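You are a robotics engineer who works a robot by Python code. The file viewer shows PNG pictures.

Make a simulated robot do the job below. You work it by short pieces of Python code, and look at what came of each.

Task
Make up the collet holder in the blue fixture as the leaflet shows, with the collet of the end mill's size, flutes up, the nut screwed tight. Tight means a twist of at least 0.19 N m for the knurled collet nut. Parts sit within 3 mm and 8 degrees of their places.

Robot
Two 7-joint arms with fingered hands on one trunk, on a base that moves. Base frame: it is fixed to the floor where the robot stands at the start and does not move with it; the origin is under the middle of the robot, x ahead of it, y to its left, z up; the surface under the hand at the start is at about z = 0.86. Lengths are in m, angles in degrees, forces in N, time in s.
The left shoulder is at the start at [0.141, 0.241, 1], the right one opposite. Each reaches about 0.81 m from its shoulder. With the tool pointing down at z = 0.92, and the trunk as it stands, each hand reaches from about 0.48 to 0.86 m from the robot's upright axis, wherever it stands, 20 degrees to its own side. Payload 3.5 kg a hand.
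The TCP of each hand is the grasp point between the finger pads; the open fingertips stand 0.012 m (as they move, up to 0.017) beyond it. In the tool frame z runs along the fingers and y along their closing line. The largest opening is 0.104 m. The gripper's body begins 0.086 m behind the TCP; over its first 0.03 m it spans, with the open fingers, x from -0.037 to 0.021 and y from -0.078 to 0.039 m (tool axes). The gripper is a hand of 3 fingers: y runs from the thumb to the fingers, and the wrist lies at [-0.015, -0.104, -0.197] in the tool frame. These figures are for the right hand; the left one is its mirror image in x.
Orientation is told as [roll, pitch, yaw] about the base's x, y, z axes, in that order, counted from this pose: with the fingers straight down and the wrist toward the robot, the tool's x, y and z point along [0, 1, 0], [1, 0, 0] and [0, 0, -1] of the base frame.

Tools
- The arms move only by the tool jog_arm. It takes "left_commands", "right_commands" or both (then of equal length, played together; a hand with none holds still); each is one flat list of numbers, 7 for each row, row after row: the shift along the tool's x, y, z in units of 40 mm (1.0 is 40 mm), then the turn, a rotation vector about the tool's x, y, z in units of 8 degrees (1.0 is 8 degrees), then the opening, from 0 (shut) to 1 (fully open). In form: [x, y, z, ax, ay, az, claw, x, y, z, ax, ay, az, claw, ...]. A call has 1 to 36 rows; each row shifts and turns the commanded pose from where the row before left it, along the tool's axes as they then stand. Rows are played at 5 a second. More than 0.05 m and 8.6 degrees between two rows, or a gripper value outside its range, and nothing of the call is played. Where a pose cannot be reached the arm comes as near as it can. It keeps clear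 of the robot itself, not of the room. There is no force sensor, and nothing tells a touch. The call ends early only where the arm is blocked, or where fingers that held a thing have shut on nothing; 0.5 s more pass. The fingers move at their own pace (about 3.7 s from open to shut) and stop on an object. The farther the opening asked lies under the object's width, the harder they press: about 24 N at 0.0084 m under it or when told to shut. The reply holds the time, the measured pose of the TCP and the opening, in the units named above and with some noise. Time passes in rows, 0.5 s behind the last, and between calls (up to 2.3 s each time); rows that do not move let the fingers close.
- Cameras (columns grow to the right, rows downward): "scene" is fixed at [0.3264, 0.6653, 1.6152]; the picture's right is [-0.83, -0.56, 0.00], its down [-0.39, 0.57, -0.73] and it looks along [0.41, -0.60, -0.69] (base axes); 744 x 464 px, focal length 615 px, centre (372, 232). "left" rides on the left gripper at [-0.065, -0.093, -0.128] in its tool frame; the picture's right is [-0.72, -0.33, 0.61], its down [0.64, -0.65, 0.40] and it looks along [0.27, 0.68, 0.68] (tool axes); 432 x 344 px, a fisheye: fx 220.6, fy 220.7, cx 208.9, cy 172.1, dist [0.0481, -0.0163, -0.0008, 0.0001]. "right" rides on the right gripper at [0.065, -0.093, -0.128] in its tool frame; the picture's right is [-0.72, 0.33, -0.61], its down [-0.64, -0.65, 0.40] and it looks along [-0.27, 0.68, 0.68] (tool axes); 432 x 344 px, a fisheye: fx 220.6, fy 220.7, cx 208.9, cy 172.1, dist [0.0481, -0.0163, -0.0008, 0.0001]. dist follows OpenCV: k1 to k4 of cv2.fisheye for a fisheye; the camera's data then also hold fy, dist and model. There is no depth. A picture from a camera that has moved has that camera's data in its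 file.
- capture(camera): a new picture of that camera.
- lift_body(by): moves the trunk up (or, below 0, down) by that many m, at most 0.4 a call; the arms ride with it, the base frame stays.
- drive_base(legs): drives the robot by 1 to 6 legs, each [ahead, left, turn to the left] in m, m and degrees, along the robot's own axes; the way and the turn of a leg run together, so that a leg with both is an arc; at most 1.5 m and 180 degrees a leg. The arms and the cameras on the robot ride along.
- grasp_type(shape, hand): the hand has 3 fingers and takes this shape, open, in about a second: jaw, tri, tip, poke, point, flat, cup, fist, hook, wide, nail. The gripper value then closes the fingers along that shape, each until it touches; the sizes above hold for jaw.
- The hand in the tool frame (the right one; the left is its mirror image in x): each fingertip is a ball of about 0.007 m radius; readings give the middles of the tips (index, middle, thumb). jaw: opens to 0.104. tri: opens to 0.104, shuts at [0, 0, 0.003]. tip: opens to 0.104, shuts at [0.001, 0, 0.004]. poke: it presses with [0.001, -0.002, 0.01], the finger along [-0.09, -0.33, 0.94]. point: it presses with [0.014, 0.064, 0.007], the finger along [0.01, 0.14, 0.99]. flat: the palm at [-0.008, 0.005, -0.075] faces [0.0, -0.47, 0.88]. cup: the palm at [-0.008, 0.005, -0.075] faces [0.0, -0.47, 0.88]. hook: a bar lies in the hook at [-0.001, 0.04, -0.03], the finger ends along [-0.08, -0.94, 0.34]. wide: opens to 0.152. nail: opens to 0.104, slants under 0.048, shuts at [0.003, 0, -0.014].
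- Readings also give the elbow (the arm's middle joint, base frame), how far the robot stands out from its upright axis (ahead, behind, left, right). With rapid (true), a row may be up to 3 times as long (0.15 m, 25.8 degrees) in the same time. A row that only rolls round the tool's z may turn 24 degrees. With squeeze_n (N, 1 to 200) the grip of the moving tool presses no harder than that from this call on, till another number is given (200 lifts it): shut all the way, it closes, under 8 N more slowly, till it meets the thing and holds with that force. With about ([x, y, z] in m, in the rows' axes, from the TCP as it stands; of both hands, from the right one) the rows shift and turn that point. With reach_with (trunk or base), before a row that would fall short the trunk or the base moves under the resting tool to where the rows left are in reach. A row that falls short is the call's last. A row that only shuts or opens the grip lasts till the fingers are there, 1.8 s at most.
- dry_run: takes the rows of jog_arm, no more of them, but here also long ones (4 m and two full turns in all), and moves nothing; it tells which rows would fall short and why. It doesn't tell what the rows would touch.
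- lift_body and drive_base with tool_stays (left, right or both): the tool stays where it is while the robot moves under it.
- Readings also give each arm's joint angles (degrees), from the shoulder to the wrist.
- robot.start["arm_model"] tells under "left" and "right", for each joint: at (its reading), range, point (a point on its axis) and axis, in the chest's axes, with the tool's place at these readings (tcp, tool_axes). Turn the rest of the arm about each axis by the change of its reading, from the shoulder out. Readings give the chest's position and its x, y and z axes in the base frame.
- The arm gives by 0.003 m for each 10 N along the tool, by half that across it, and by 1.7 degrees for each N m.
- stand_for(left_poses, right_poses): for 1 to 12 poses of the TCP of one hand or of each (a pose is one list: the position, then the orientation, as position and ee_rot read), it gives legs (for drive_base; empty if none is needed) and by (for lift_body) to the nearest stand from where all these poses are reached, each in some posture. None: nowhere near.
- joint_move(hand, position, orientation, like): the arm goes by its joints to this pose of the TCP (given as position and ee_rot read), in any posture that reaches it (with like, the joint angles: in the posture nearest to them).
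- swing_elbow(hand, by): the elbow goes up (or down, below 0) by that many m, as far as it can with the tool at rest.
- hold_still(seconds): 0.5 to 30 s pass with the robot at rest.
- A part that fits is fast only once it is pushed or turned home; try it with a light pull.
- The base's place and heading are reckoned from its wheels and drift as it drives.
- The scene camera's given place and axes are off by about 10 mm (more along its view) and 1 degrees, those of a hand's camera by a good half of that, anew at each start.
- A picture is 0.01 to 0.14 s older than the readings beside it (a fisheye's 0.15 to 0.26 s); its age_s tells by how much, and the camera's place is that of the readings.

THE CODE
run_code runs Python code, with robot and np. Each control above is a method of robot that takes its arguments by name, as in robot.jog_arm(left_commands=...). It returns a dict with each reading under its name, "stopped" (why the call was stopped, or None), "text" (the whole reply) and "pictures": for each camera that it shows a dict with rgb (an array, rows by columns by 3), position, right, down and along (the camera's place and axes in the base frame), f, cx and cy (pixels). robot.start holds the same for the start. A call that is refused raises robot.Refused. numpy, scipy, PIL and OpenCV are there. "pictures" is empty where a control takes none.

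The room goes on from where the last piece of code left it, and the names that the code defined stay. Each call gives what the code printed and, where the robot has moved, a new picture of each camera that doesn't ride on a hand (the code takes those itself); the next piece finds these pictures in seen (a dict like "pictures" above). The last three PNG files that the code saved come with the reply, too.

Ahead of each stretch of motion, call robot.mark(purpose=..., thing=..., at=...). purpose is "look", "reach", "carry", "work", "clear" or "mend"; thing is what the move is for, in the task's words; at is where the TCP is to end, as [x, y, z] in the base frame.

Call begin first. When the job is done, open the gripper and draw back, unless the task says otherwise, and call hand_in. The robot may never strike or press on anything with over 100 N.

Request:
begin()

```text
The code runs in /workdir/runs/start0.
time_s: 0.0
left_position: [0.3888, 0.305, 1.1374]
left_ee_rot: [0.0, 0.0, 0.0]
left_finger_gap: 0.1036
left_shape: jaw
left_fingertips: [[-0.005, 0.0591, 0.0034], [0.0117, 0.0595, 0.0039], [0.0008, -0.0588, 0.0025]]
left_joint angles: [164.2, 64.7, -74.9, 111.9, 110.0, -115.2, 52.8]
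left_elbow: [0.222, 0.5008, 1.1297]
right_position: [0.5634, -0.1043, 1.1869]
right_ee_rot: [0.0, 0.0, 0.0]
right_finger_gap: 0.1036
right_shape: jaw
right_fingertips: [[0.006, 0.0573, 0.0029], [-0.0116, 0.059, 0.0033], [0.0004, -0.0591, 0.0025]]
right_joint angles: [144.6, 15.0, -61.1, 67.9, 76.4, -115.2, 49.3]
right_elbow: [0.378, -0.2944, 1.1797]
trunk travel left (down, up): [-0.101, 0.653]
robot x, y, heading: [0.0021, -0.0004, -0.0]
stands out: [0.64, 0.24, 0.571, 0.372]
chest position: [0.1224, -0.0005, 1.0077]
chest axes: [[0.9411, 0.0, -0.3382], [0.0, 1.0, 0.0], [0.3382, 0.0, 0.9411]]
at 0 s; pictures: scene
```

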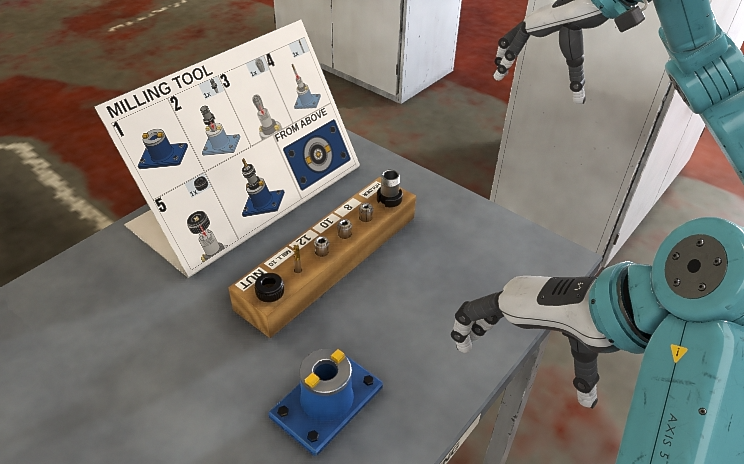

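```python
from PIL import Image
import cv2, json
print(robot.start.keys())
print(json.dumps(robot.start['arm_model'],default=lambda o:o.tolist() if hasattr(o,'tolist') else str(o)))
P={}
for c in ['scene','left','right']:
    r=robot.capture(camera=c)
    p=r['pictures'][c]; P[c]=p
    print(c,{k:v for k,v in p.items() if k!='rgb'})
def up(im,box,s,name):
    I=Image.fromarray(np.asarray(im).astype(np.uint8))
    if box: I=I.crop(box)
    I=I.resize((int(I.width*s),int(I.height*s)),Image.BICUBIC); I.save(name)
up(P['scene']['rgb'],(80,10,380,290),4,'a.png')
up(P['left']['rgb'],None,2.5,'b.png')
up(P['right']['rgb'],None,2.5,'c.png')
```

```text
dict_keys(['stopped', 'text', 'time_s', 'left_position', 'left_ee_rot', 'left_finger_gap', 'left_shape', 'left_fingertips', 'left_joint angles', 'left_elbow', 'right_position', 'right_ee_rot', 'right_finger_gap', 'right_shape', 'right_fingertips', 'right_joint angles', 'right_elbow', 'trunk travel left (down, up)', 'robot x, y, heading', 'stands out', 'chest position', 'chest axes', 'pictures', 'arm_model'])
{"left": {"at": [164.19, 64.65, -74.89, 111.94, 109.99, -115.17, 52.81], "range": [[-66.0, 170.0], [-23.0, 147.0], [-147.0, 147.0], [2.0, 144.0], [-164.0, 164.0], [-115.0, 115.0], [-172.0, 172.0]], "point": [[0.02, 0.1735, 0.0], [0.02, 0.2405, 0.0], [0.0306, 0.3223, 0.0373], [0.0548, 0.5012, 0.1504], [0.0528, 0.4566, 0.2327], [0.0422, 0.3201, 0.3634], [0.0882, 0.3201, 0.3333]], "axis": [[0.0, -1.0, 0.0], [-0.9622, 0.0, 0.2724], [-0.1166, -0.9037, -0.4119], [0.9931, -0.1116, -0.0363], [0.0558, 0.721, -0.6907], [-0.4366, -0.6045, -0.6663], [-0.8364, 0.0, 0.5481]], "slides": [false, false, false, false, false, false, false], "tcp": [0.2072, 0.3051, 0.2131], "tool_axes": [[-0.0001, 1.0, -0.0001], [0.9411, 0.0001, 0.3382], [0.3382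, 0.0, -0.9411]]}, "right": {"at": [144.59, 14.98, -61.13, 67.89, 76.44, -115.17, 49.28], "range": [[-66.0, 170.0], [-23.0, 147.0], [-147.0, 147.0], [2.0, 144.0], [-164.0, 164.0], [-115.0, 115.0], [-172.0, 172.0]], "point": [[0.02, -0.1735, 0.0], [0.02, -0.2405, 0.0], [0.0706, -0.2639, 0.0712], [0.1813, -0.2942, 0.2508], [0.1961, -0.2491, 0.3315], [0.19, -0.1191, 0.469], [0.236, -0.1191, 0.4388]], "axis": [[0.0, -1.0, 0.0], [0.815, 0.0, -0.5794], [0.5597, -0.2585, 0.7873], [-0.7861, -0.4664, 0.4057], [-0.0323, 0.6864, 0.7265], [0.4158, -0.6517, 0.6343], [0.8364, 0.0, -0.5482]], "slides": [false, false, false, false, false, false, false], "tcp": [0.355, -0.104, 0.3186], "tool_axes": [[-0.0005, 1.0, -0.0007], [0.9411, 0.0007, 0.3381], [0.3381, -0.0005, -0.9411]]}}
scene {'position': array([0.3264, 0.6653, 1.6152]), 'right': array([-0.8275, -0.5615,  0.    ]), 'down': array([-0.3861,  0.569 , -0.7261]), 'along': array([ 0.4077, -0.6008, -0.6876]), 'f': 615.2, 'cx': 372.0, 'cy': 232.0, 'age_s': 0.021}
left {'position': array([0.2966, 0.2396, 1.2664]), 'right': array([-0.3249, -0.7194, -0.6139]), 'down': array([-0.6524,  0.6405, -0.4052]), 'along': array([ 0.6847,  0.2689, -0.6774]), 'f': 220.6, 'cx': 208.9, 'cy': 172.1, 'fy': 220.7, 'dist': array([ 0.0481, -0.0163, -0.0008,  0.0001]), 'model': 'fisheye', 'age_s': 0.223}
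right {'position': array([ 0.4706, -0.0396,  1.3146]), 'right': array([ 0.3265, -0.7186,  0.6139]), 'down': array([-0.6521, -0.6416, -0.4041]), 'along': array([ 0.6843, -0.2683, -0.678 ]), 'f': 220.6, 'cx': 208.9, 'cy': 172.1, 'fy': 220.7, 'dist': array([ 0.0481, -0.0163, -0.0008,  0.0001]), 'model': 'fisheye', 'age_s': 0.219}
at 0 s; pictures: a.png, b.png, c.png
```

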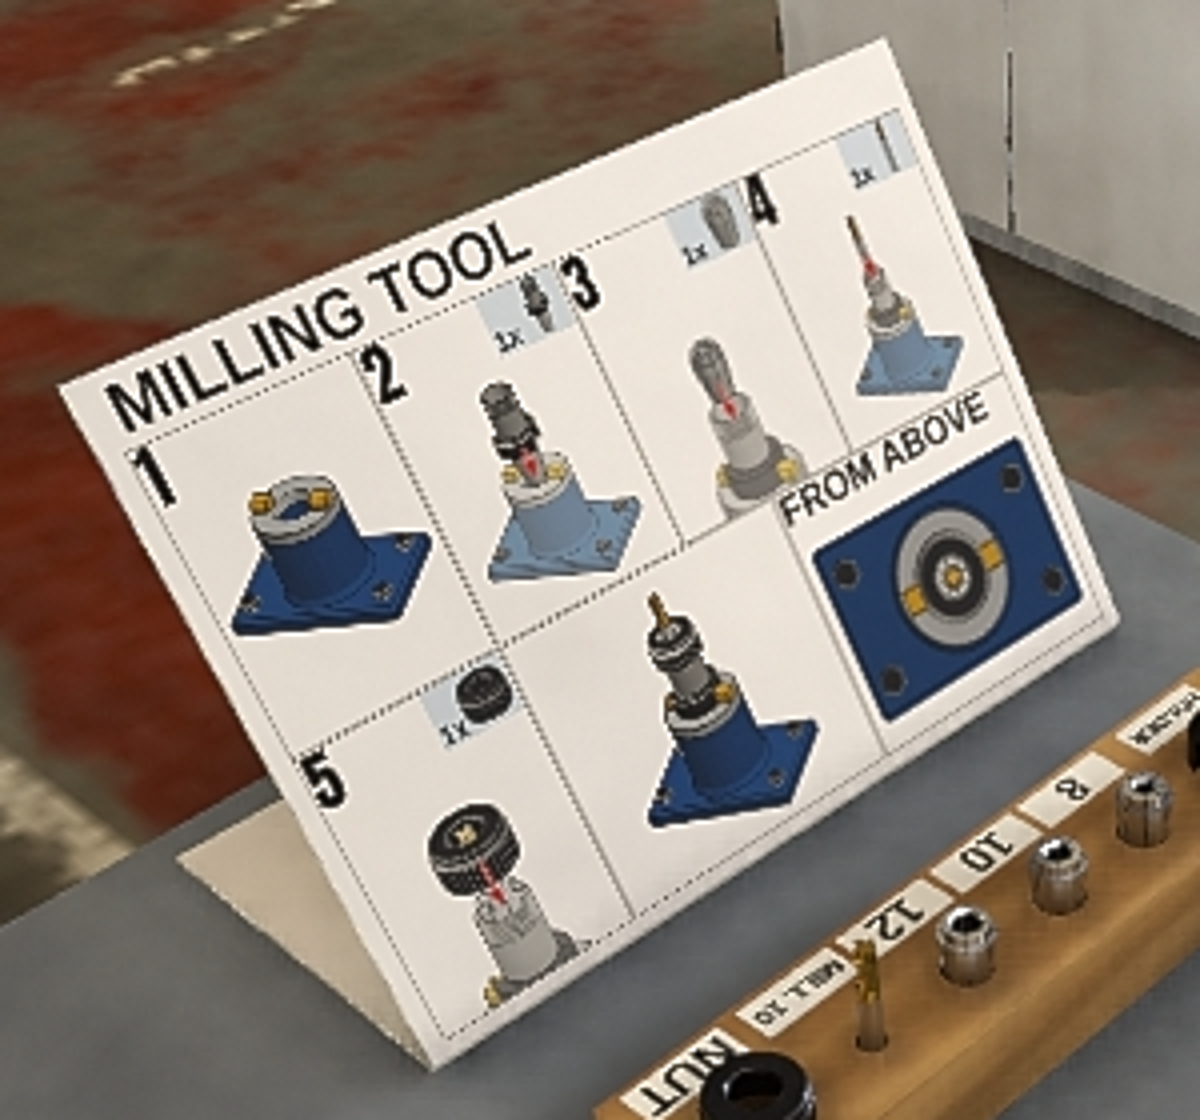

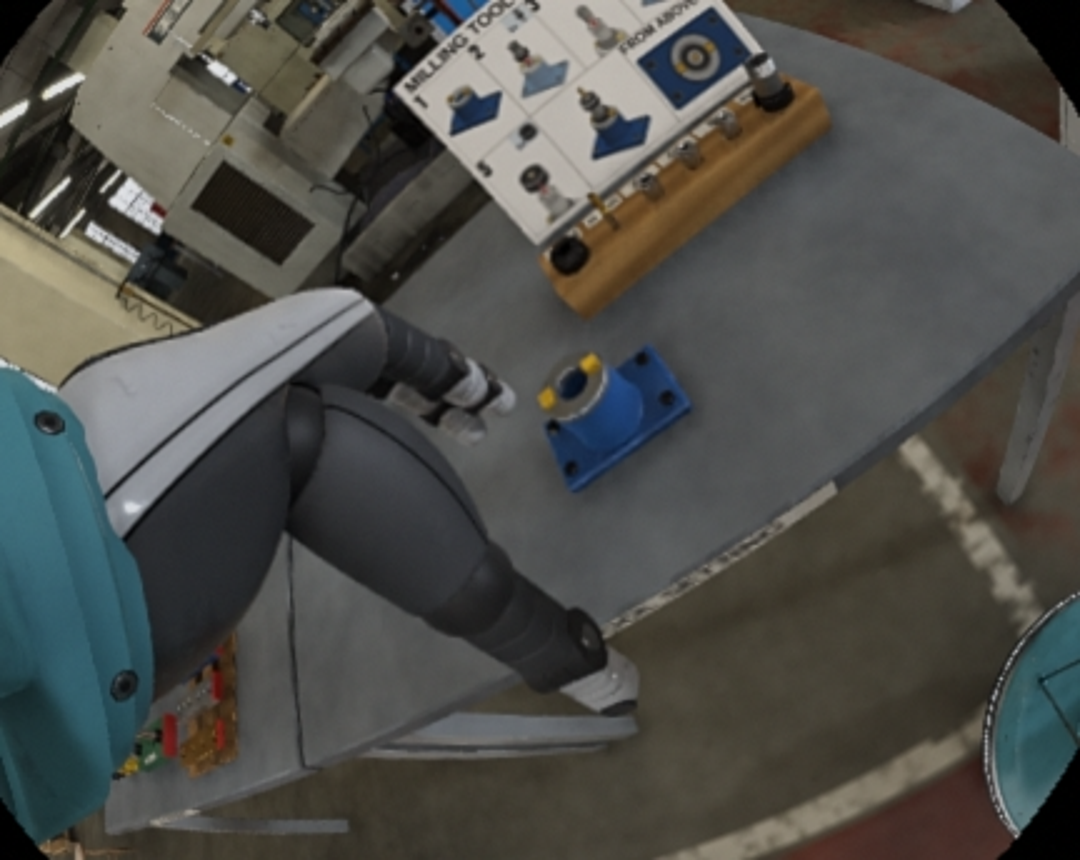

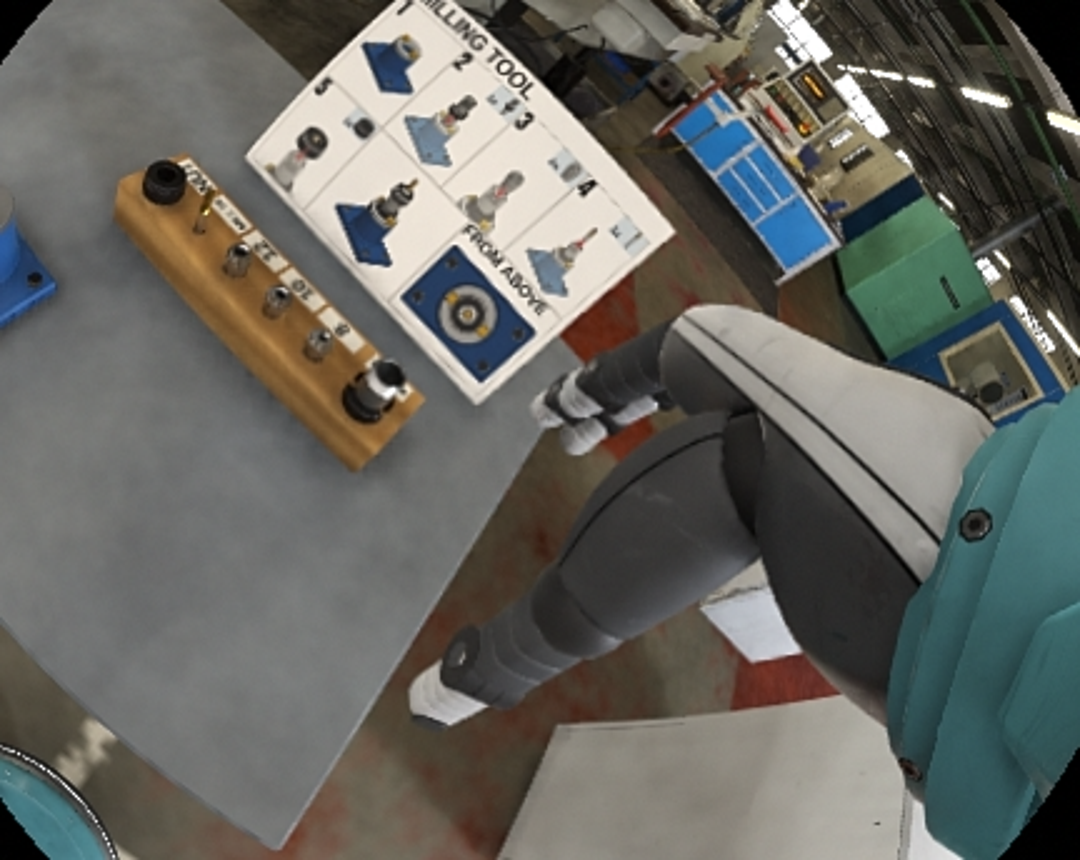

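```python
def cap(c,n=4):
    acc=None
    for i in range(n):
        r=robot.capture(camera=c); p=r['pictures'][c]
        a=p['rgb'].astype(float)
        acc=a if acc is None else acc+a
        if i==0: pos=[];R=[]
        pos.append(p['position']); R.append([p['right'],p['down'],p['along']])
    q=dict(p); q['rgb']=acc/n
    q['position']=np.mean(pos,0); M=np.mean(R,0)
    U,_,Vt=np.linalg.svd(M); M=U@Vt
    q['right'],q['down'],q['along']=M
    q['read']={k:v for k,v in r.items() if k not in('pictures','text')}
    return q
P0={c:cap(c,8) for c in ['scene','left','right']}
print(P0['scene']['read'])
def up(im,box,s,name,g=1.0):
    a=np.clip(np.asarray(im,float),0,255)
    a=255*(a/255)**g
    I=Image.fromarray(a.astype(np.uint8))
    if box: I=I.crop(box)
    I=I.resize((int(I.width*s),int(I.height*s)),Image.LANCZOS)
    if name: I.save(name)
    return I
up(P0['scene']['rgb'],(220,160,430,340),6,'a.png',0.8)
up(P0['scene']['rgb'],(260,330,400,460),8,'b.png',0.8)
up(P0['right']['rgb'],(30,50,190,200),7,'c.png',0.7)
```

```text
{'stopped': None, 'taken': ''}
at 0 s; pictures: a.png, b.png, c.png
```

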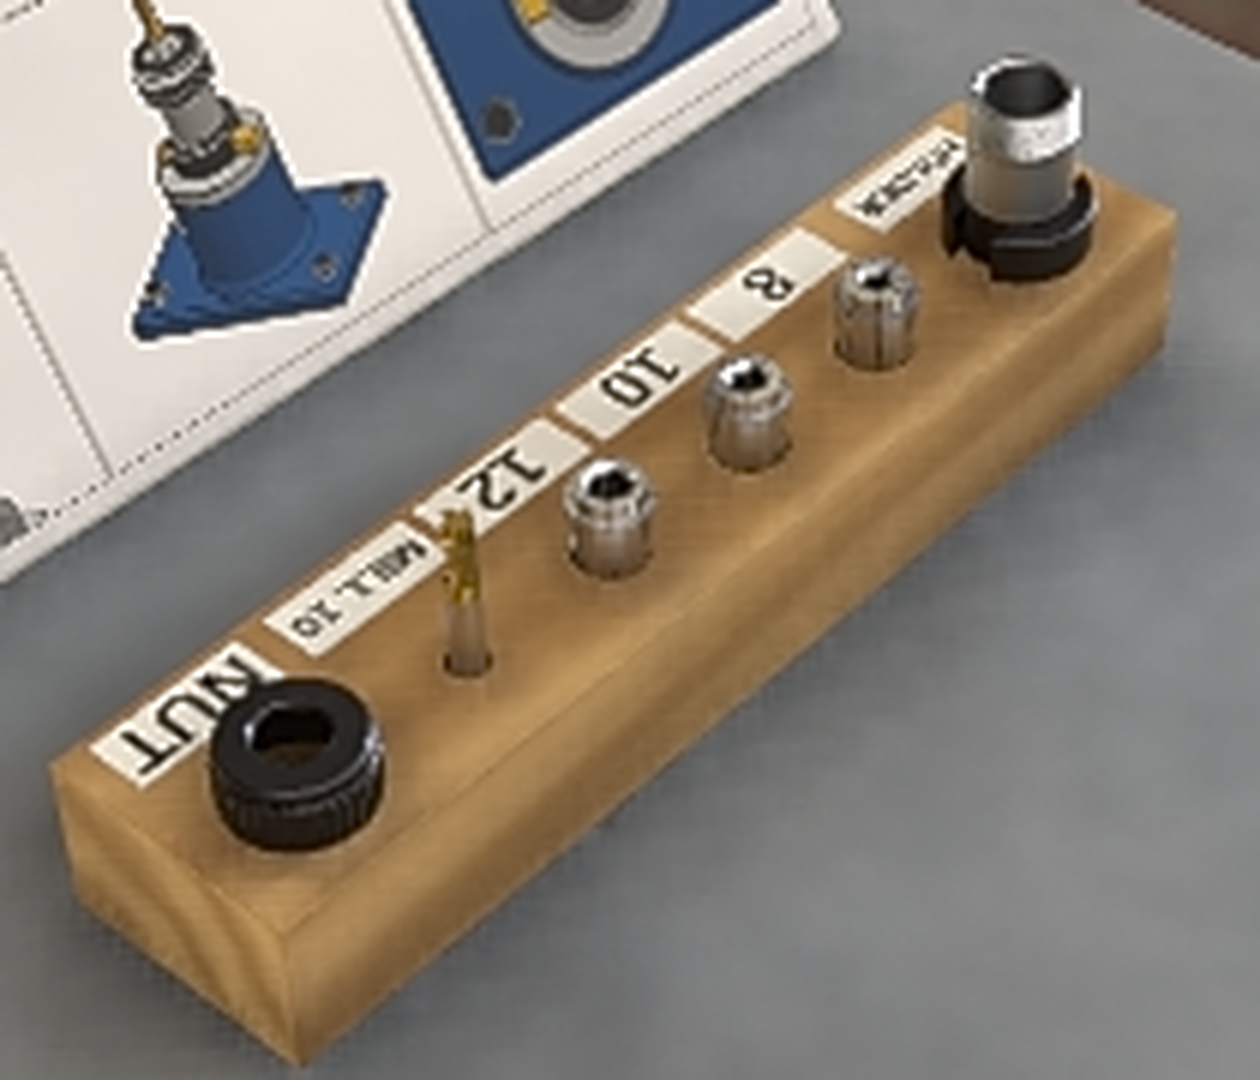

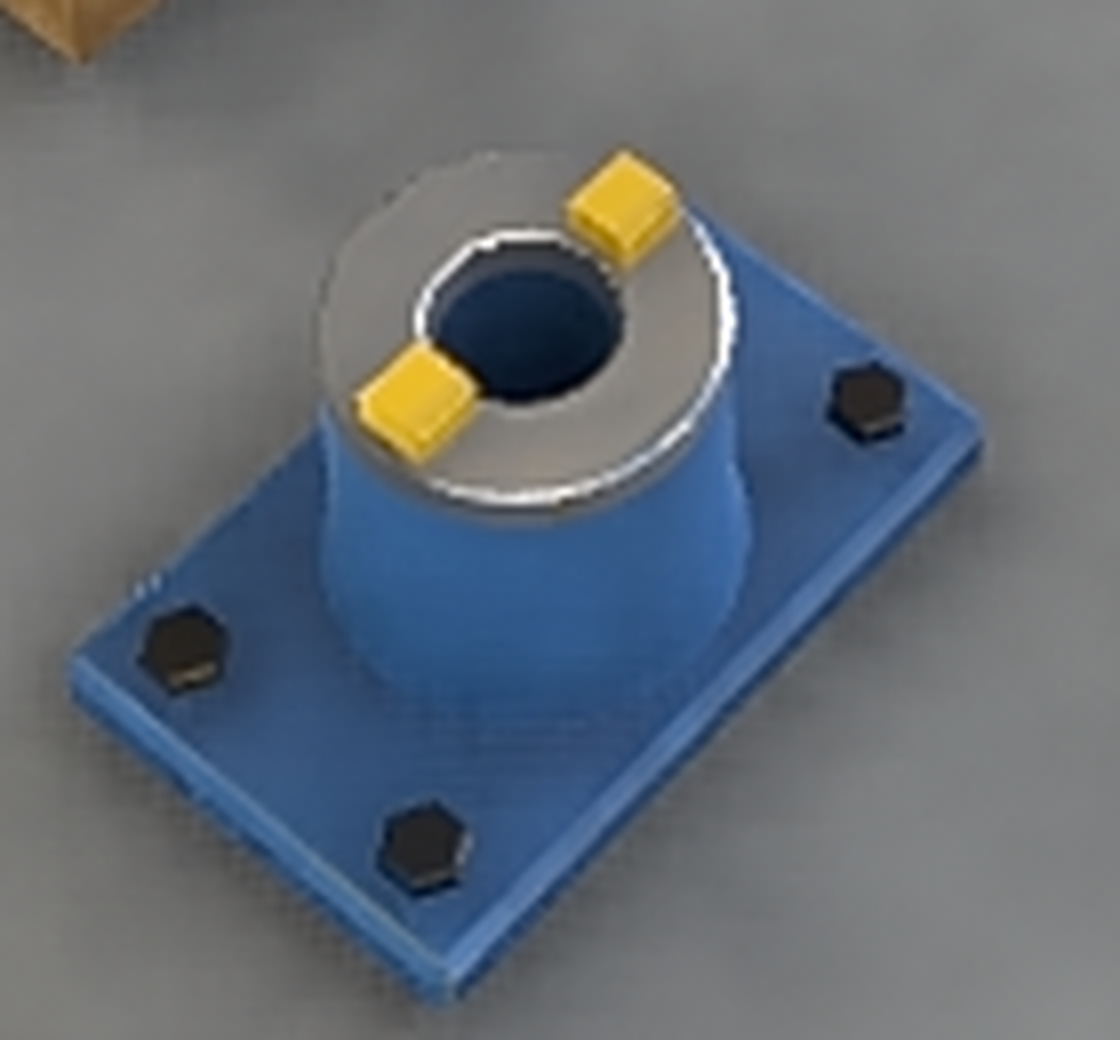

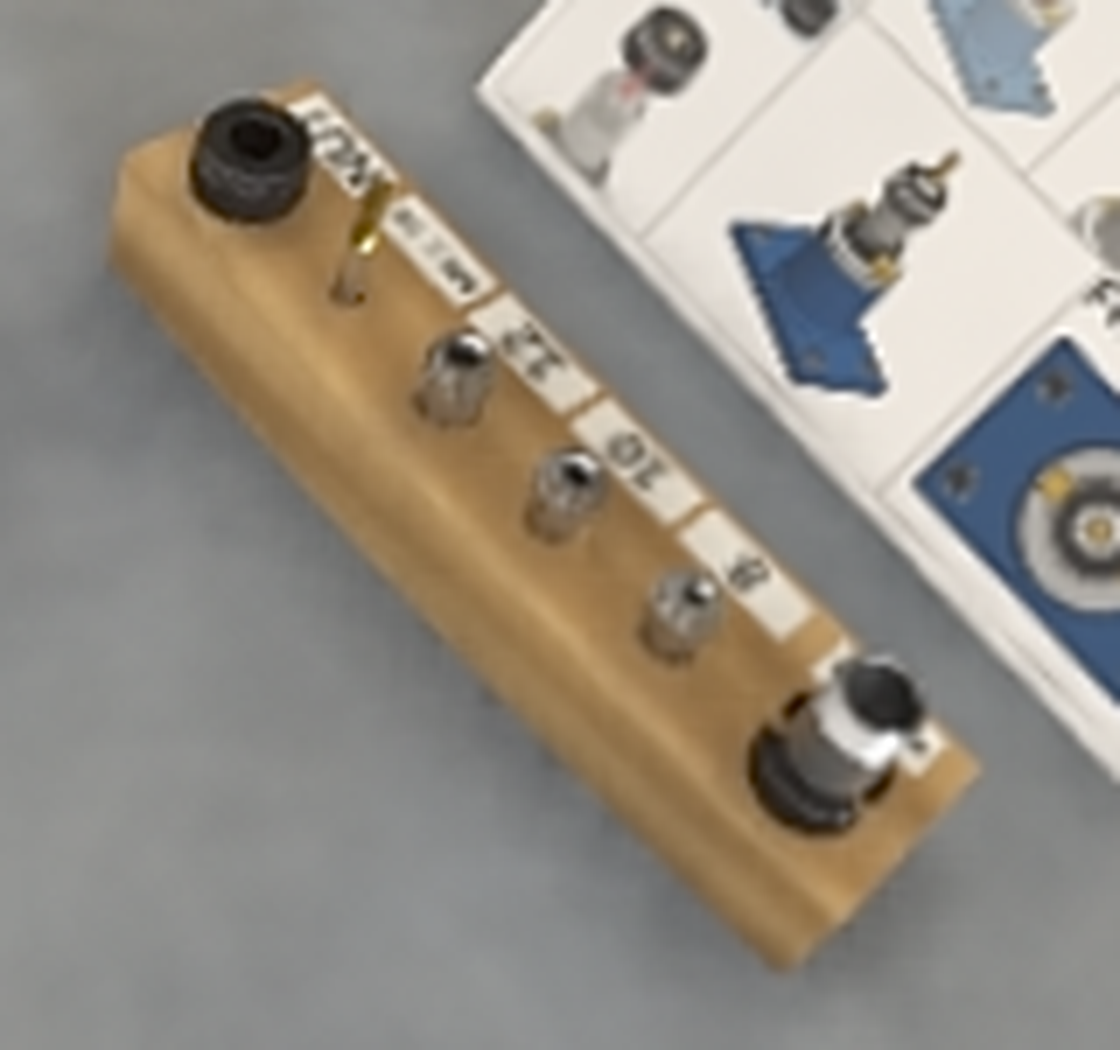

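```python
from PIL import ImageDraw
from scipy.spatial.transform import Rotation as Rot
from scipy.optimize import least_squares
def camR(p): return np.array([p['right'],p['down'],p['along']])  # base->cam
def proj(p,X,R=None,t=None):
    X=np.atleast_2d(X); R=camR(p) if R is None else R; t=p['position'] if t is None else t
    c=(X-t)@R.T
    if p.get('model')=='fisheye':
        r=np.hypot(c[:,0],c[:,1]); th=np.arctan2(r,c[:,2]); k=p['dist']
        td=th*(1+k[0]*th**2+k[1]*th**4+k[2]*th**6+k[3]*th**8)
        s=td/np.maximum(r,1e-12)
        return np.c_[p['f']*c[:,0]*s+p['cx'],p['fy']*c[:,1]*s+p['cy']]
    return np.c_[p['f']*c[:,0]/c[:,2]+p['cx'],p['f']*c[:,1]/c[:,2]+p['cy']]
def ray(p,u,v):
    if p.get('model')=='fisheye':
        x=(u-p['cx'])/p['f']; y=(v-p['cy'])/p['fy']; td=np.hypot(x,y); k=p['dist']; th=td
        for i in range(20): th=td/(1+k[0]*th**2+k[1]*th**4+k[2]*th**6+k[3]*th**8)
        d=np.array([x/td*np.sin(th),y/td*np.sin(th),np.cos(th)])
    else:
        d=np.array([(u-p['cx'])/p['f'],(v-p['cy'])/p['f'],1]); d/=np.linalg.norm(d)
    return camR(p).T@d
def onz(p,u,v,z):
    d=ray(p,u,v); return p['position']+d*(z-p['position'][2])/d[2]
def tri(obs):
    A=np.zeros((3,3));b=np.zeros(3)
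    for p,u,v in obs:
        d=ray(p,u,v); M=np.eye(3)-np.outer(d,d); A+=M;b+=M@p['position']
    X=np.linalg.solve(A,b)
    return X,[np.round(proj(p,X)[0]-[u,v],2) for p,u,v in obs]
def grid(im,box,s,name,g=0.8,step=10,marks=None):
    I=up(im,box,s,None,g); D=ImageDraw.Draw(I)
    for x in range((box[0]//step+1)*step,box[2],step):
        X=(x+0.5-box[0])*s; D.line([X,0,X,8],fill=(255,255,0)); D.text((X+2,8),str(x),fill=(255,255,0))
        for y in range((box[1]//step+1)*step,box[3],step):
            Y=(y+0.5-box[1])*s; D.ellipse([X-1,Y-1,X+1,Y+1],fill=(0,255,0))
    for y in range((box[1]//step+1)*step,box[3],step):
        Y=(y+0.5-box[1])*s; D.line([0,Y,8,Y],fill=(255,255,0)); D.text((10,Y-5),str(y),fill=(255,255,0))
    if marks is not None:
        for u,v in marks:
            X=(u+0.5-box[0])*s;Y=(v+0.5-box[1])*s; D.ellipse([X-1.2,Y-1.2,X+1.2,Y+1.2],fill=(255,0,0))
    if name: I.save(name)
    return I
up(P0['left']['rgb'],(205,10,345,135),8,'a.png',0.65)
up(P0['left']['rgb'],(205,125,285,205),12,'b.png',0.65)
up(P0['right']['rgb'],(0,0,280,200),4.5,'c.png',0.8)
```

```text
at 0 s; pictures: a.png, b.png, c.png
```

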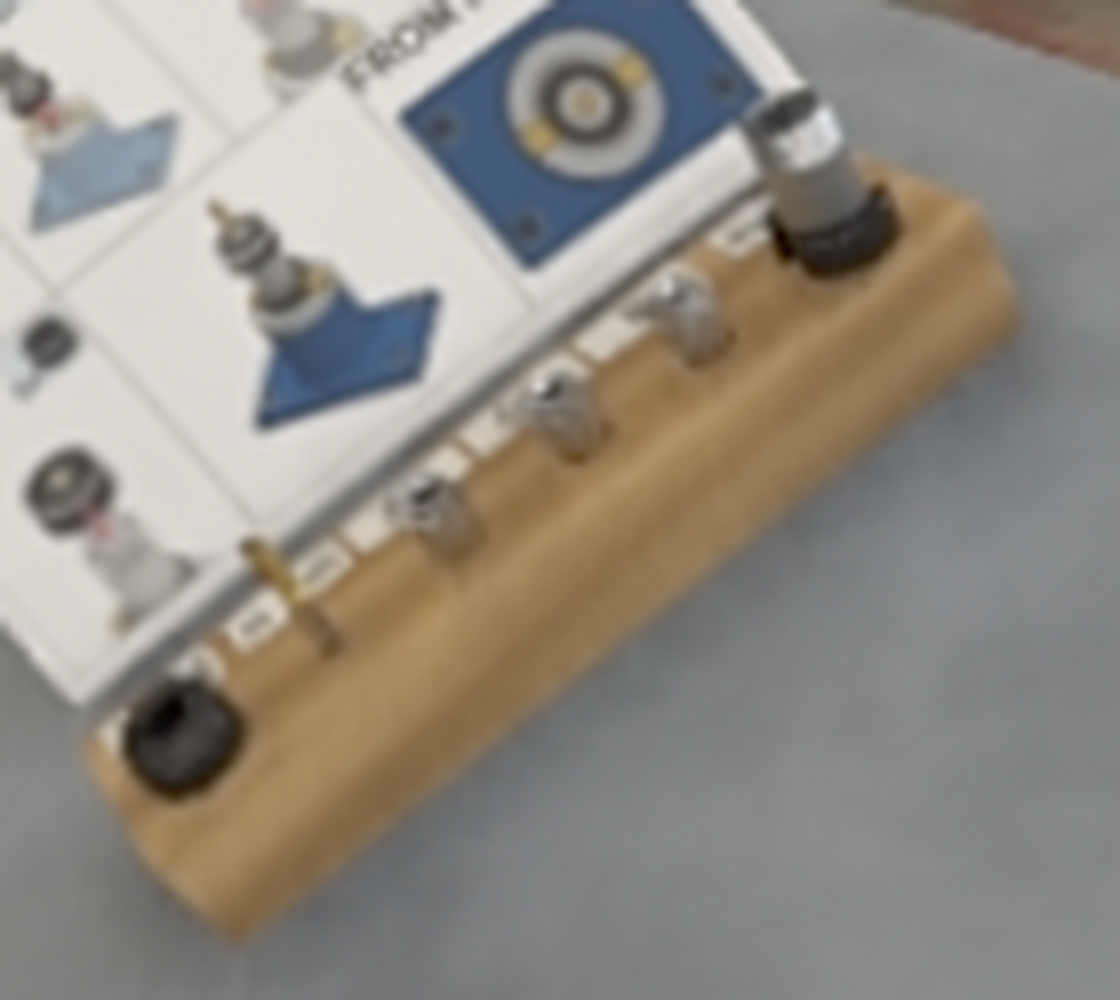

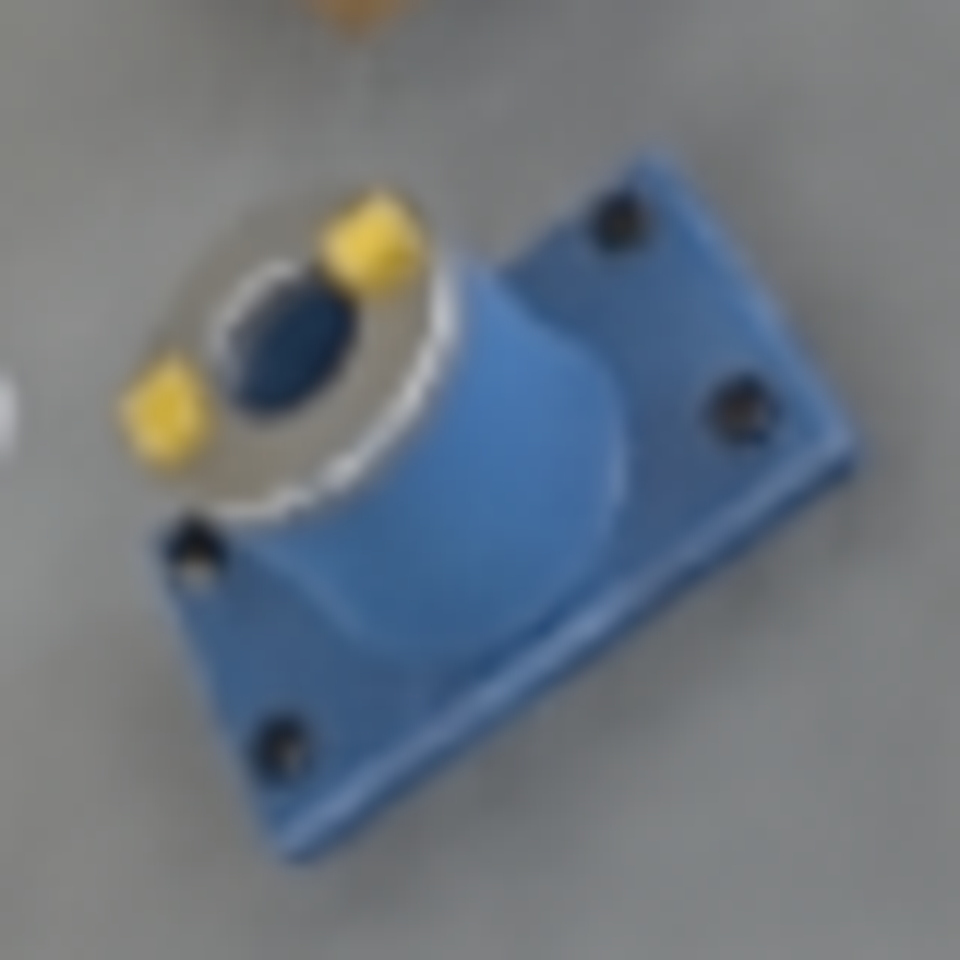

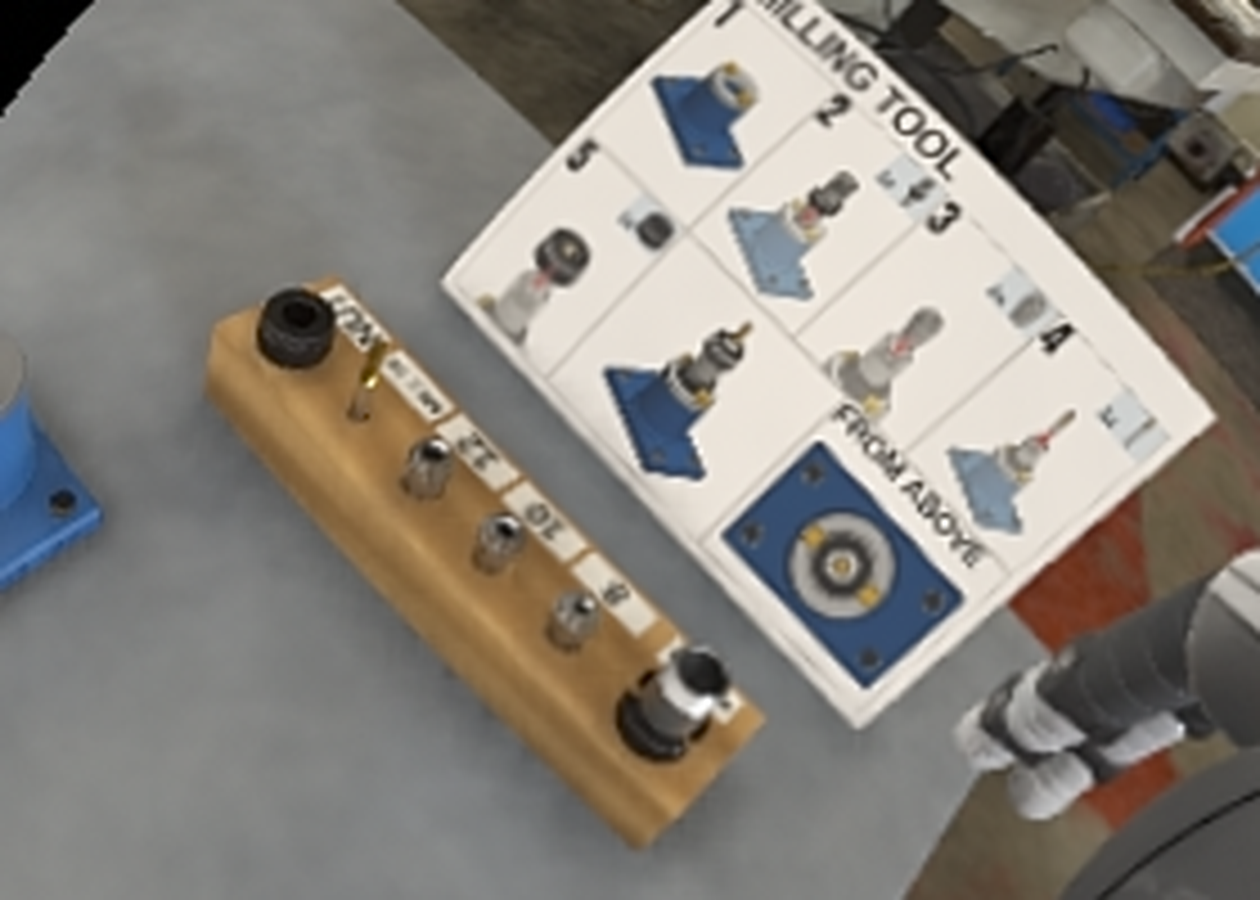

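```python
def z2(box,s): return lambda X,Y:(box[0]+X/s-0.5,box[1]+Y/s-0.5)
S1=z2((220,160),6);R1=z2((30,50),7);L1=z2((205,10),8);S2=z2((260,330),8);L2=z2((205,125),12);R2=z2((0,0),4.5);S3=z2((80,10),4);L3=z2((0,0),2.5)
ob={
'rk_tfl':dict(scene=S1(52,765),right=R1(310,75),left=L1(85,745)),
'rk_tnl':dict(scene=S1(288,932),right=R1(122,158)),
'rk_bnl':dict(scene=S1(303,1068),right=R1(108,255),left=L1(238,945)),
'rk_tnr':dict(scene=S1(1176,212),left=L1(975,205)),
'rk_bnr':dict(scene=S1(1165,350),right=R1(785,970),left=L1(1020,315)),
'rk_tfr':dict(scene=S1(958,100),right=R1(982,768)),
'nut':dict(scene=S1(293,728),right=R1(256,138),left=L1(168,712)),
'milltop':dict(scene=S1(455,517),right=R1(383,188),left=L1(252,545)),
'millbase':dict(scene=S1(467,662),right=R1(348,295),left=L1(330,645)),
'c12':dict(scene=S1(607,480),right=R1(468,350),left=L1(422,493)),
'c10':dict(scene=S1(745,372),right=R1(580,468),left=L1(545,385)),
'c8':dict(scene=S1(874,273),right=R1(697,592),left=L1(668,290)),
'holder':dict(scene=S1(1025,90),right=R1(883,695),left=L1(783,108)),
'keyR':dict(scene=S2(622,192),left=L2(368,235)),
'keyL':dict(scene=S2(415,388),left=L2(158,405)),
'bore':dict(scene=S2(520,318),left=L2(285,338)),
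'b_fl':dict(scene=S2(185,642),left=L2(195,545)),
'b_nl':dict(scene=S2(424,840),left=L2(280,745)),
'b_nr':dict(scene=S2(868,395),left=L2(740,408)),
'b_fr':dict(right=R2(62,500),left=L2(617,220)),
'lf_bl':dict(scene=S3(432,1068),right=R2(441,283),left=L1(80,700)),
'lf_br':dict(scene=S3(1120,625),right=R2(858,728)),
'lf_tr':dict(scene=S3(884,38),right=R2(1216,415)),
'lf_tl':dict(scene=S3(58,386),left=L3(394,90)),
'lf_c':dict(scene=S3(953,577),right=R2(842,566),left=L1(586,104)),
'lf_b1':dict(scene=S3(846,574),right=R2(813,472),left=L1(442,126)),
'lf_b2':dict(scene=S3(893,681),right=R2(751,534),left=L1(528,226)),
'lf_b3':dict(scene=S3(1053,580),right=R2(869,658),left=L1(724,83)),
}
X0={}
for k,o in ob.items():
    X,res=tri([(P0[c],*uv) for c,uv in o.items()]); X0[k]=X
    print(k,np.round(X,4),res)
```

```text
rk_tfl [0.8588 0.2691 0.9077] [array([ 1.32, -0.96]), array([0.79, 0.15]), array([-0.73,  1.13])]
rk_tnl [0.7743 0.2777 0.9047] [array([0.4 , 0.47]), array([ 0.28, -0.27])]
rk_bnl [0.7761 0.2772 0.8542] [array([ 1.05, -2.  ]), array([0.74, 0.11]), array([-0.63,  1.61])]
rk_tnr [ 0.7345 -0.0765  0.9152] [array([ 0.84, -3.01]), array([-0.2 ,  2.05])]
rk_bnr [ 0.7415 -0.0845  0.856 ] [array([ 0.11, -5.03]), array([-0.54, -0.15]), array([0.47, 2.89])]
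rk_tfr [ 0.8272 -0.0942  0.9006] [array([-0.71, -1.13]), array([-0.76,  0.66])]
nut [0.801  0.2385 0.9301] [array([ 1.41, -1.18]), array([ 0.97, -0.29]), array([-0.43,  1.46])]
milltop [0.7963 0.1792 0.9583] [array([ 0.47, -1.19]), array([ 0.39, -0.51]), array([0.26, 1.06])]
millbase [0.7973 0.1803 0.9064] [array([ 0.35, -1.78]), array([ 0.34, -0.56]), array([0.38, 1.35])]
c12 [0.7914 0.1253 0.9324] [array([ 0.31, -1.88]), array([ 0.12, -0.07]), array([0.03, 1.24])]
c10 [0.7857 0.0705 0.9342] [array([ 0.35, -2.45]), array([ 0.12, -0.53]), array([0.46, 1.68])]
c8 [0.7803 0.0163 0.9341] [array([ 0.25, -2.44]), array([ 0.01, -0.81]), array([0.76, 1.64])]
holder [ 0.7716 -0.0482  0.9643] [array([ 0.43, -3.68]), array([-0.39, -0.52]), array([0.63, 2.17])]
keyR [0.6389 0.2886 0.9346] [array([-0.48, -2.29]), array([0.24, 1.4 ])]
keyL [0.6433 0.3386 0.9345] [array([-0.46, -1.85]), array([0.2 , 1.07])]
bore [0.6418 0.3136 0.9262] [array([-0.55, -2.36]), array([0.25, 1.39])]
b_fl [0.6763 0.3673 0.8655] [array([-0.45, -1.59]), array([0.17, 0.84])]
b_nl [0.6208 0.3727 0.8637] [array([-0.54, -1.49]), array([0.18, 0.82])]
b_nr [0.6095 0.2599 0.8633] [array([-0.68, -2.23]), array([0.27, 1.4 ])]
b_fr [0.6559 0.2526 0.8784] [array([ 0.07, -0.42]), array([0.36, 0.12])]
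lf_bl [0.9684 0.2621 0.8567] [array([ 1.62, -0.45]), array([ 0.97, -0.01]), array([-0.71,  1.05])]
lf_br [ 0.9143 -0.1528  0.8519] [array([-0.79, -1.48]), array([-0.9 ,  0.72])]
lf_tr [ 1.0522 -0.1688  1.1206] [array([-0.03, -1.1 ]), array([-0.65,  0.24])]
lf_tl [1.1128 0.243  1.1209] [array([-0.3 ,  1.51]), array([-0.08, -0.63])]
lf_c [ 0.9526 -0.0729  0.9162] [array([ 0.17, -2.21]), array([-0.27, -0.22]), array([0.38, 1.04])]
lf_b1 [ 0.9721 -0.02    0.9409] [array([ 0.23, -1.84]), array([-0.07, -0.39]), array([0.44, 0.98])]
lf_b2 [ 0.9465 -0.0175  0.8919] [array([ 0.45, -2.22]), array([ 0.08, -0.44]), array([0.37, 1.35])]
lf_b3 [ 0.9314 -0.1245  0.8934] [array([ 0.36, -2.78]), array([-0.28, -0.29]), array([0.39, 1.4 ])]
at 0 s; pictures: none, as the robot has not moved
```

```python
for uv in [(545,335),(440,462),(597,250)]: print('scene edge',onz(P0['scene'],*uv,0.86).round(3))
for uv in [(835,475),(605,628),(305,765),(1075,275)]: print('left edge',onz(P0['left'],*L3(*uv),0.86).round(3))
for uv in [(280,848),(5,620)]: print('right edge',onz(P0['right'],*L3(*uv),0.86).round(3))
for uv in [(1010,500),(632,722)]: print('leg foot',onz(P0['left'],*L3(*uv),0.0).round(3))
poses=[[0.772,-0.048,0.95,0,0,0],[0.772,-0.048,1.05,0,0,0],[0.786,0.07,0.92,0,0,0],[0.797,0.18,0.93,0,0,0],[0.801,0.2385,0.915,0,0,0],[0.641,0.314,1.08,0,0,0],[0.641,0.314,0.97,0,0,0]]
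print(robot.stand_for(left_poses=poses)['text'])
for ys in [(45,-45),(60,-60),(90,-90),(30,-120),(120,-120)]:
    print(ys,robot.stand_for(left_poses=poses+[[0.641,0.314,0.99,0,0,y] for y in ys])['text'])
```

```text
scene edge [0.429 0.046 0.86 ]
scene edge [0.462 0.311 0.86 ]
scene edge [ 0.426 -0.176  0.86 ]
left edge [0.454 0.193 0.86 ]
left edge [0.469 0.414 0.86 ]
left edge [0.518 0.877 0.86 ]
left edge [ 0.43  -0.073  0.86 ]
right edge [ 0.424 -0.194  0.86 ]
right edge [0.447 0.066 0.86 ]
leg foot [ 0.468 -0.164  0.   ]
leg foot [0.582 0.826 0.   ]
legs: [[0.15, -0.15, 0.0]]
by: 0.0
(45, -45) legs: [[0.15, -0.15, 0.0]]
by: 0.0
(60, -60) legs: [[0.15, 0.0, 0.0], [0.0, 0.0, -15.0]]
by: 0.0
(90, -90) legs: [[0.15, 0.0, 0.0], [0.0, 0.0, -15.0]]
by: 0.0
(30, -120) legs: [[0.15, 0.0, 0.0], [0.0, 0.0, -15.0]]
by: 0.0
(120, -120) legs: [[0.15, 0.0, 0.0], [0.0, 0.0, -15.0]]
by: 0.0
at 0 s; pictures: scene
```

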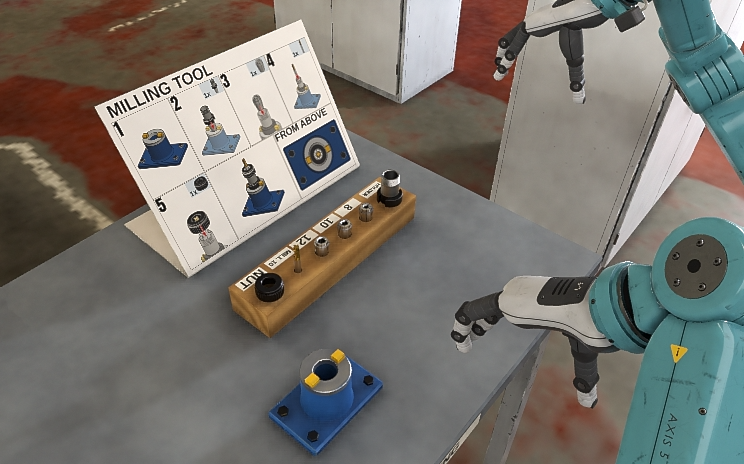

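```python
AM=robot.start['arm_model']
R0=np.array([[0,1,0],[1,0,0],[0,0,-1.]]).T
def rpy2R(r): return Rot.from_euler('xyz',r,degrees=True).as_matrix()@R0
def R2rpy(R): return Rot.from_matrix(R@R0.T).as_euler('xyz',degrees=True)
def rod(a,t):
    K=np.array([[0,-a[2],a[1]],[a[2],0,-a[0]],[-a[1],a[0],0]]); return np.eye(3)+np.sin(t)*K+(1-np.cos(t))*K@K
def fk(h,q,cp,cA,full=False):
    m=AM[h]; R=np.array(cA).T.copy(); t=np.array(cp,float); pts=[];axs=[]
    for i in range(7):
        a=np.array(m['axis'][i]);a=a/np.linalg.norm(a);p=np.array(m['point'][i])
        pts.append(R@p+t);axs.append(R@a)
        Ri=rod(a,np.radians(q[i]-m['at'][i])); t=R@(p-Ri@p)+t; R=R@Ri
    P=R@np.array(m['tcp'])+t; T=R@np.array(m['tool_axes']).T
    return (P,T,np.array(pts),np.array(axs)) if full else (P,T)
def ik(h,P,T,cp,cA,q0,it=60,marg=3):
    q=np.array(q0,float); rg=np.array(AM[h]['range']); lo=rg[:,0]+marg;hi=rg[:,1]-marg
    q=np.clip(q,lo,hi)
    for i in range(it):
        p,t,pts,axs=fk(h,q,cp,cA,True)
        e=np.r_[P-p,0.2*Rot.from_matrix(T@t.T).as_rotvec()]
        if np.linalg.norm(e)<2e-4: break
        J=np.vstack([np.cross(axs,p-pts).T,0.2*axs.T])
        for k in range(2):
            dq=J.T@np.linalg.solve(J@J.T+1e-5*np.eye(6),e)
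            bad=((q<=lo+1e-6)&(dq<0))|((q>=hi-1e-6)&(dq>0))
            if not bad.any(): break
            J[:,bad]=0
        dq=np.degrees(dq); dq*=min(1,15/np.abs(dq).max()); q=np.clip(q+dq,lo,hi)
    return q,np.linalg.norm(e)
st=robot.start
print(fk('left',st['left_joint angles'],st['chest position'],st['chest axes']))
for dx,dy,dz in [(0.12,-0.1,0),(0.12,-0.1,0.15),(0.12,-0.1,0.3),(0.1,-0.15,0.2)]:
    cp=np.array(st['chest position'])+[dx,dy,dz]; print('---',dx,dy,dz)
    for ps in poses:
        q,e=ik('left',np.array(ps[:3]),rpy2R(ps[3:]),cp,st['chest axes'],st['left_joint angles'])
        print(ps[:3],q.round(),round(e,4),fk('left',q,cp,st['chest axes'],True)[2][3].round(2))
    q00=q
    for sg in (1,-1):
        q=q00
        for y in range(0,181,10):
            q1,e=ik('left',np.array([0.641,0.314,0.99]),rpy2R([0,0,sg*y]),cp,st['chest axes'],q)
            if e>1e-3: break
            q=q1
        print('yaw lim',sg*(y-10),q.round())
```

```text
(array([0.38939105, 0.30495952, 1.13819545]), array([[-9.49347185e-04,  1.00004790e+00, -5.03227647e-04],
       [ 9.99999095e-01,  9.20931605e-04, -9.04196181e-04],
       [-9.64008164e-04, -5.04060345e-04, -1.00004791e+00]]))
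--- 0.12 -0.1 0
[0.772, -0.048, 0.95] [134.  19. -96.  86.  78. -79.  69.] 0.0002 [0.53 0.21 1.12]
[0.772, -0.048, 1.05] [142.  14. -92.  71.  86. -86.  57.] 0.0 [0.52 0.18 1.16]
[0.786, 0.07, 0.92] [130.  37. -96.  94.  75. -75.  59.] 0.0 [0.5  0.3  1.09]
[0.797, 0.18, 0.93] [129.  50. -94.  89.  78. -72.  42.] 0.0 [0.47 0.35 1.07]
[0.801, 0.2385, 0.915] [127.  55. -95.  86.  80. -69.  33.] 0.0 [0.45 0.37 1.06]
[0.641, 0.314, 1.08] [149.  71. -83.  95.  92. -99.  24.] 0.0 [0.36 0.42 1.08]
[0.641, 0.314, 0.97] [140.  83. -89. 112.  87. -85.  29.] 0.0 [0.32 0.44 1.03]
yaw lim 80 [ 166.   55. -127.  105.   87. -112.  112.]
yaw lim -110 [ 154.   52. -132.   56.  150. -112. -103.]
--- 0.12 -0.1 0.15
[0.772, -0.048, 0.95] [ 120.   20. -104.   93.   62.  -70.   81.] 0.0 [0.55 0.22 1.19]
[0.772, -0.048, 1.05] [130.  20. -99.  90.  73. -76.  73.] 0.0 [0.54 0.22 1.25]
[0.786, 0.07, 0.92] [ 115.   38. -104.   98.   58.  -63.   71.] 0.0 [0.52 0.3  1.17]
[0.797, 0.18, 0.93] [ 116.   52. -103.   95.   64.  -56.   53.] 0.0 [0.47 0.36 1.17]
[0.801, 0.2385, 0.915] [ 114.   57. -104.   90.   68.  -50.   43.] 0.0002 [0.45 0.38 1.16]
[0.641, 0.314, 1.08] [137.  87. -92. 116.  84. -79.  30.] 0.0001 [0.3  0.44 1.17]
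[0.641, 0.314, 0.97] [ 128.   92. -105.  121.   72.  -62.   34.] 0.0 [0.28 0.44 1.15]
yaw lim 140 [ 140.   47. -130.   87.  105. -112.  169.]
yaw lim -170 [ 138.   44. -135.   69.  127. -112. -166.]
--- 0.12 -0.1 0.3
[0.772, -0.048, 0.95] [ 103.   16. -110.   85.   44.  -61.   89.] 0.0 [0.55 0.2  1.25]
[0.772, -0.048, 1.05] [ 114.   19. -106.   92.   56.  -67.   84.] 0.0001 [0.55 0.21 1.32]
[0.786, 0.07, 0.92] [  99.   33. -109.   87.   40.  -50.   80.] 0.0 [0.52 0.28 1.24]
[0.797, 0.18, 0.93] [ 101.   45. -110.   85.   48.  -40.   66.] 0.0002 [0.49 0.34 1.26]
[0.801, 0.2385, 0.915] [ 100.   49. -113.   78.   54.  -31.   56.] 0.0 [0.48 0.35 1.25]
[0.641, 0.314, 1.08] [ 125.   92. -110.  121.   66.  -55.   37.] 0.0 [0.28 0.44 1.3 ]
[0.641, 0.314, 0.97] [ 118.   85. -126.  115.   46.  -37.   54.] 0.0001 [0.31 0.44 1.29]
yaw lim 130 [ 108.   51. -109.   88.   81. -106.  167.]
yaw lim -170 [ 113.   45. -122.   64.  115. -101. -166.]
--- 0.1 -0.15 0.2
[0.772, -0.048, 0.95] [ 113.   26. -105.   91.   56.  -64.   77.] 0.0 [0.52 0.2  1.21]
[0.772, -0.048, 1.05] [ 123.   27. -100.   92.   67.  -71.   70.] 0.0 [0.52 0.2  1.26]
[0.786, 0.07, 0.92] [ 109.   42. -105.   91.   55.  -54.   65.] 0.0001 [0.48 0.27 1.19]
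[0.797, 0.18, 0.93] [ 110.   52. -105.   84.   66.  -46.   45.] 0.0 [0.45 0.31 1.2 ]
[0.801, 0.2385, 0.915] [ 109.   55. -107.   76.   74.  -40.   32.] 0.0 [0.44 0.32 1.19]
[0.641, 0.314, 1.08] [133.  89. -98. 108.  82. -69.  20.] 0.0 [0.27 0.39 1.21]
[0.641, 0.314, 0.97] [ 125.   91. -112.  110.   73.  -50.   25.] 0.0001 [0.27 0.39 1.2 ]
yaw lim 160 [ 133.   42. -140.   64.  115. -105.  169.]
yaw lim -160 [ 124.   42. -134.   44.  131. -112. -167.]
at 0 s; pictures: none, as the robot has not moved
```

```python
robot.mark(purpose='reach',thing='collet holder',at=[0.772,-0.048,0.95])
r=robot.lift_body(by=0.2,tool_stays='left'); print(r['text']); last=r
```

```text
time_s: 3.7
left_position: [0.3907, 0.3049, 1.1358]
left_ee_rot: [0.0, 0.0, 0.0]
left_finger_gap: 0.1036
left_shape: jaw
left_fingertips: [[-0.005, 0.0591, 0.0034], [0.0117, 0.0595, 0.0039], [0.0008, -0.0588, 0.0025]]
left_joint angles: [131.8, 81.2, -94.1, 136.9, 84.9, -85.8, 56.0]
left_elbow: [0.1268, 0.5321, 1.2469]
right_position: [0.5646, -0.1035, 1.3856]
right_ee_rot: [0.0, 0.1, 0.0]
right_finger_gap: 0.104
right_shape: jaw
right_fingertips: [[0.006, 0.0573, 0.0029], [-0.0116, 0.059, 0.0033], [0.0004, -0.0591, 0.0025]]
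right_joint angles: [125.9, 1.6, -43.3, 43.1, 47.6, -112.6, 29.1]
right_elbow: [0.3209, -0.2282, 1.3683]
trunk travel left (down, up): [-0.301, 0.453]
robot x, y, heading: [0.0021, -0.0004, -0.0]
stands out: [0.641, 0.24, 0.599, 0.307]
chest position: [0.0465, -0.0, 1.2066]
chest axes: [[0.9919, 0.0, -0.1267], [0.0, 1.0, -0.0001], [0.1267, 0.0001, 0.9919]]
at 4 s; pictures: scene
```

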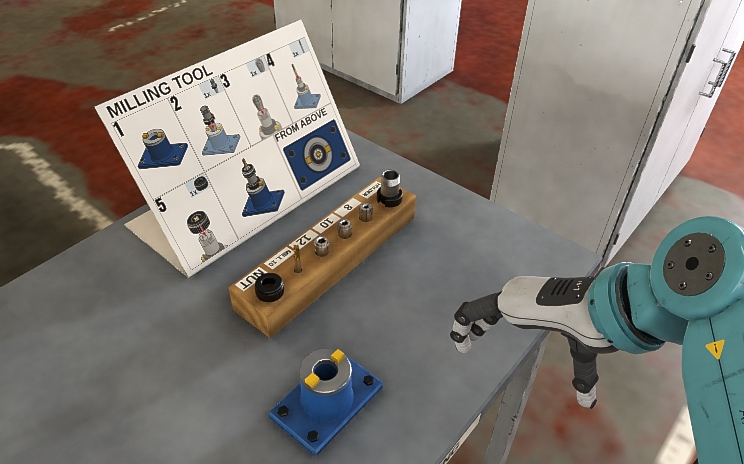

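```python
P1={c:cap(c,6) for c in ['scene','left','right']}; S_1=last
for uv in [(620,255),(680,175),(402,102),(454,70)]: print('cab',onz(P0['scene'],*uv,0.0).round(3))
cp=np.array(last['chest position'])+[0.13,-0.1,0]
for ps in poses:
    q,e=ik('left',np.array(ps[:3]),rpy2R(ps[3:]),cp,last['chest axes'],last['left_joint angles']); print(ps[:3],q.round(),round(e,4))
c=onz(P0['scene'],620,255,0.0)
if c[1]<-0.5:
    r=robot.drive_base(legs=[[0.13,-0.10,0]]); print(r['text']); last=r
    P2={c:cap(c,6) for c in ['scene','left','right']}; S_2=last
    up(P2['left']['rgb'],None,3,'a.png',0.7); up(P2['right']['rgb'],None,3,'b.png',0.7)
```

```text
cab [ 0.461 -1.156  0.   ]
cab [ 0.402 -1.768  0.   ]
cab [ 1.684 -1.598  0.   ]
cab [ 1.625 -2.021  0.   ]
[0.772, -0.048, 0.95] [ 100.   13. -106.   71.   62.  -60.   71.] 0.0
[0.772, -0.048, 1.05] [ 109.   13. -102.   72.   71.  -67.   65.] 0.0
[0.786, 0.07, 0.92] [  98.   28. -108.   75.   61.  -51.   63.] 0.0001
[0.797, 0.18, 0.93] [  99.   39. -108.   71.   70.  -44.   45.] 0.0001
[0.801, 0.2385, 0.915] [  97.   42. -109.   65.   78.  -39.   33.] 0.0
[0.641, 0.314, 1.08] [ 121.   78. -103.  106.   79.  -66.   30.] 0.0
[0.641, 0.314, 0.97] [ 111.   79. -112.  107.   68.  -49.   37.] 0.0001
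time_s: 5.6
left_position: [0.5182, 0.2054, 1.1377]
left_ee_rot: [0.0, 0.0, 0.0]
left_finger_gap: 0.1036
left_shape: jaw
left_fingertips: [[-0.005, 0.0591, 0.0034], [0.0117, 0.0595, 0.0039], [0.0008, -0.0588, 0.0025]]
left_joint angles: [131.8, 81.2, -94.1, 136.9, 85.0, -85.8, 56.0]
left_elbow: [0.2556, 0.4373, 1.2443]
right_position: [0.6932, -0.204, 1.3873]
right_ee_rot: [0.0, 0.0, 0.0]
right_finger_gap: 0.104
right_shape: jaw
right_fingertips: [[0.006, 0.0573, 0.0029], [-0.0116, 0.059, 0.0033], [0.0004, -0.0591, 0.0025]]
right_joint angles: [125.9, 1.6, -43.3, 43.3, 47.6, -112.7, 29.1]
right_elbow: [0.449, -0.3282, 1.3666]
trunk travel left (down, up): [-0.301, 0.453]
robot x, y, heading: [0.1283, -0.1025, -0.1]
stands out: [0.639, 0.24, 0.599, 0.306]
chest position: [0.1744, -0.1, 1.2071]
chest axes: [[0.992, -0.0007, -0.1262], [0.0007, 1.0, -0.0002], [0.1262, 0.0001, 0.992]]
at 6 s; pictures: scene, a.png, b.png
```

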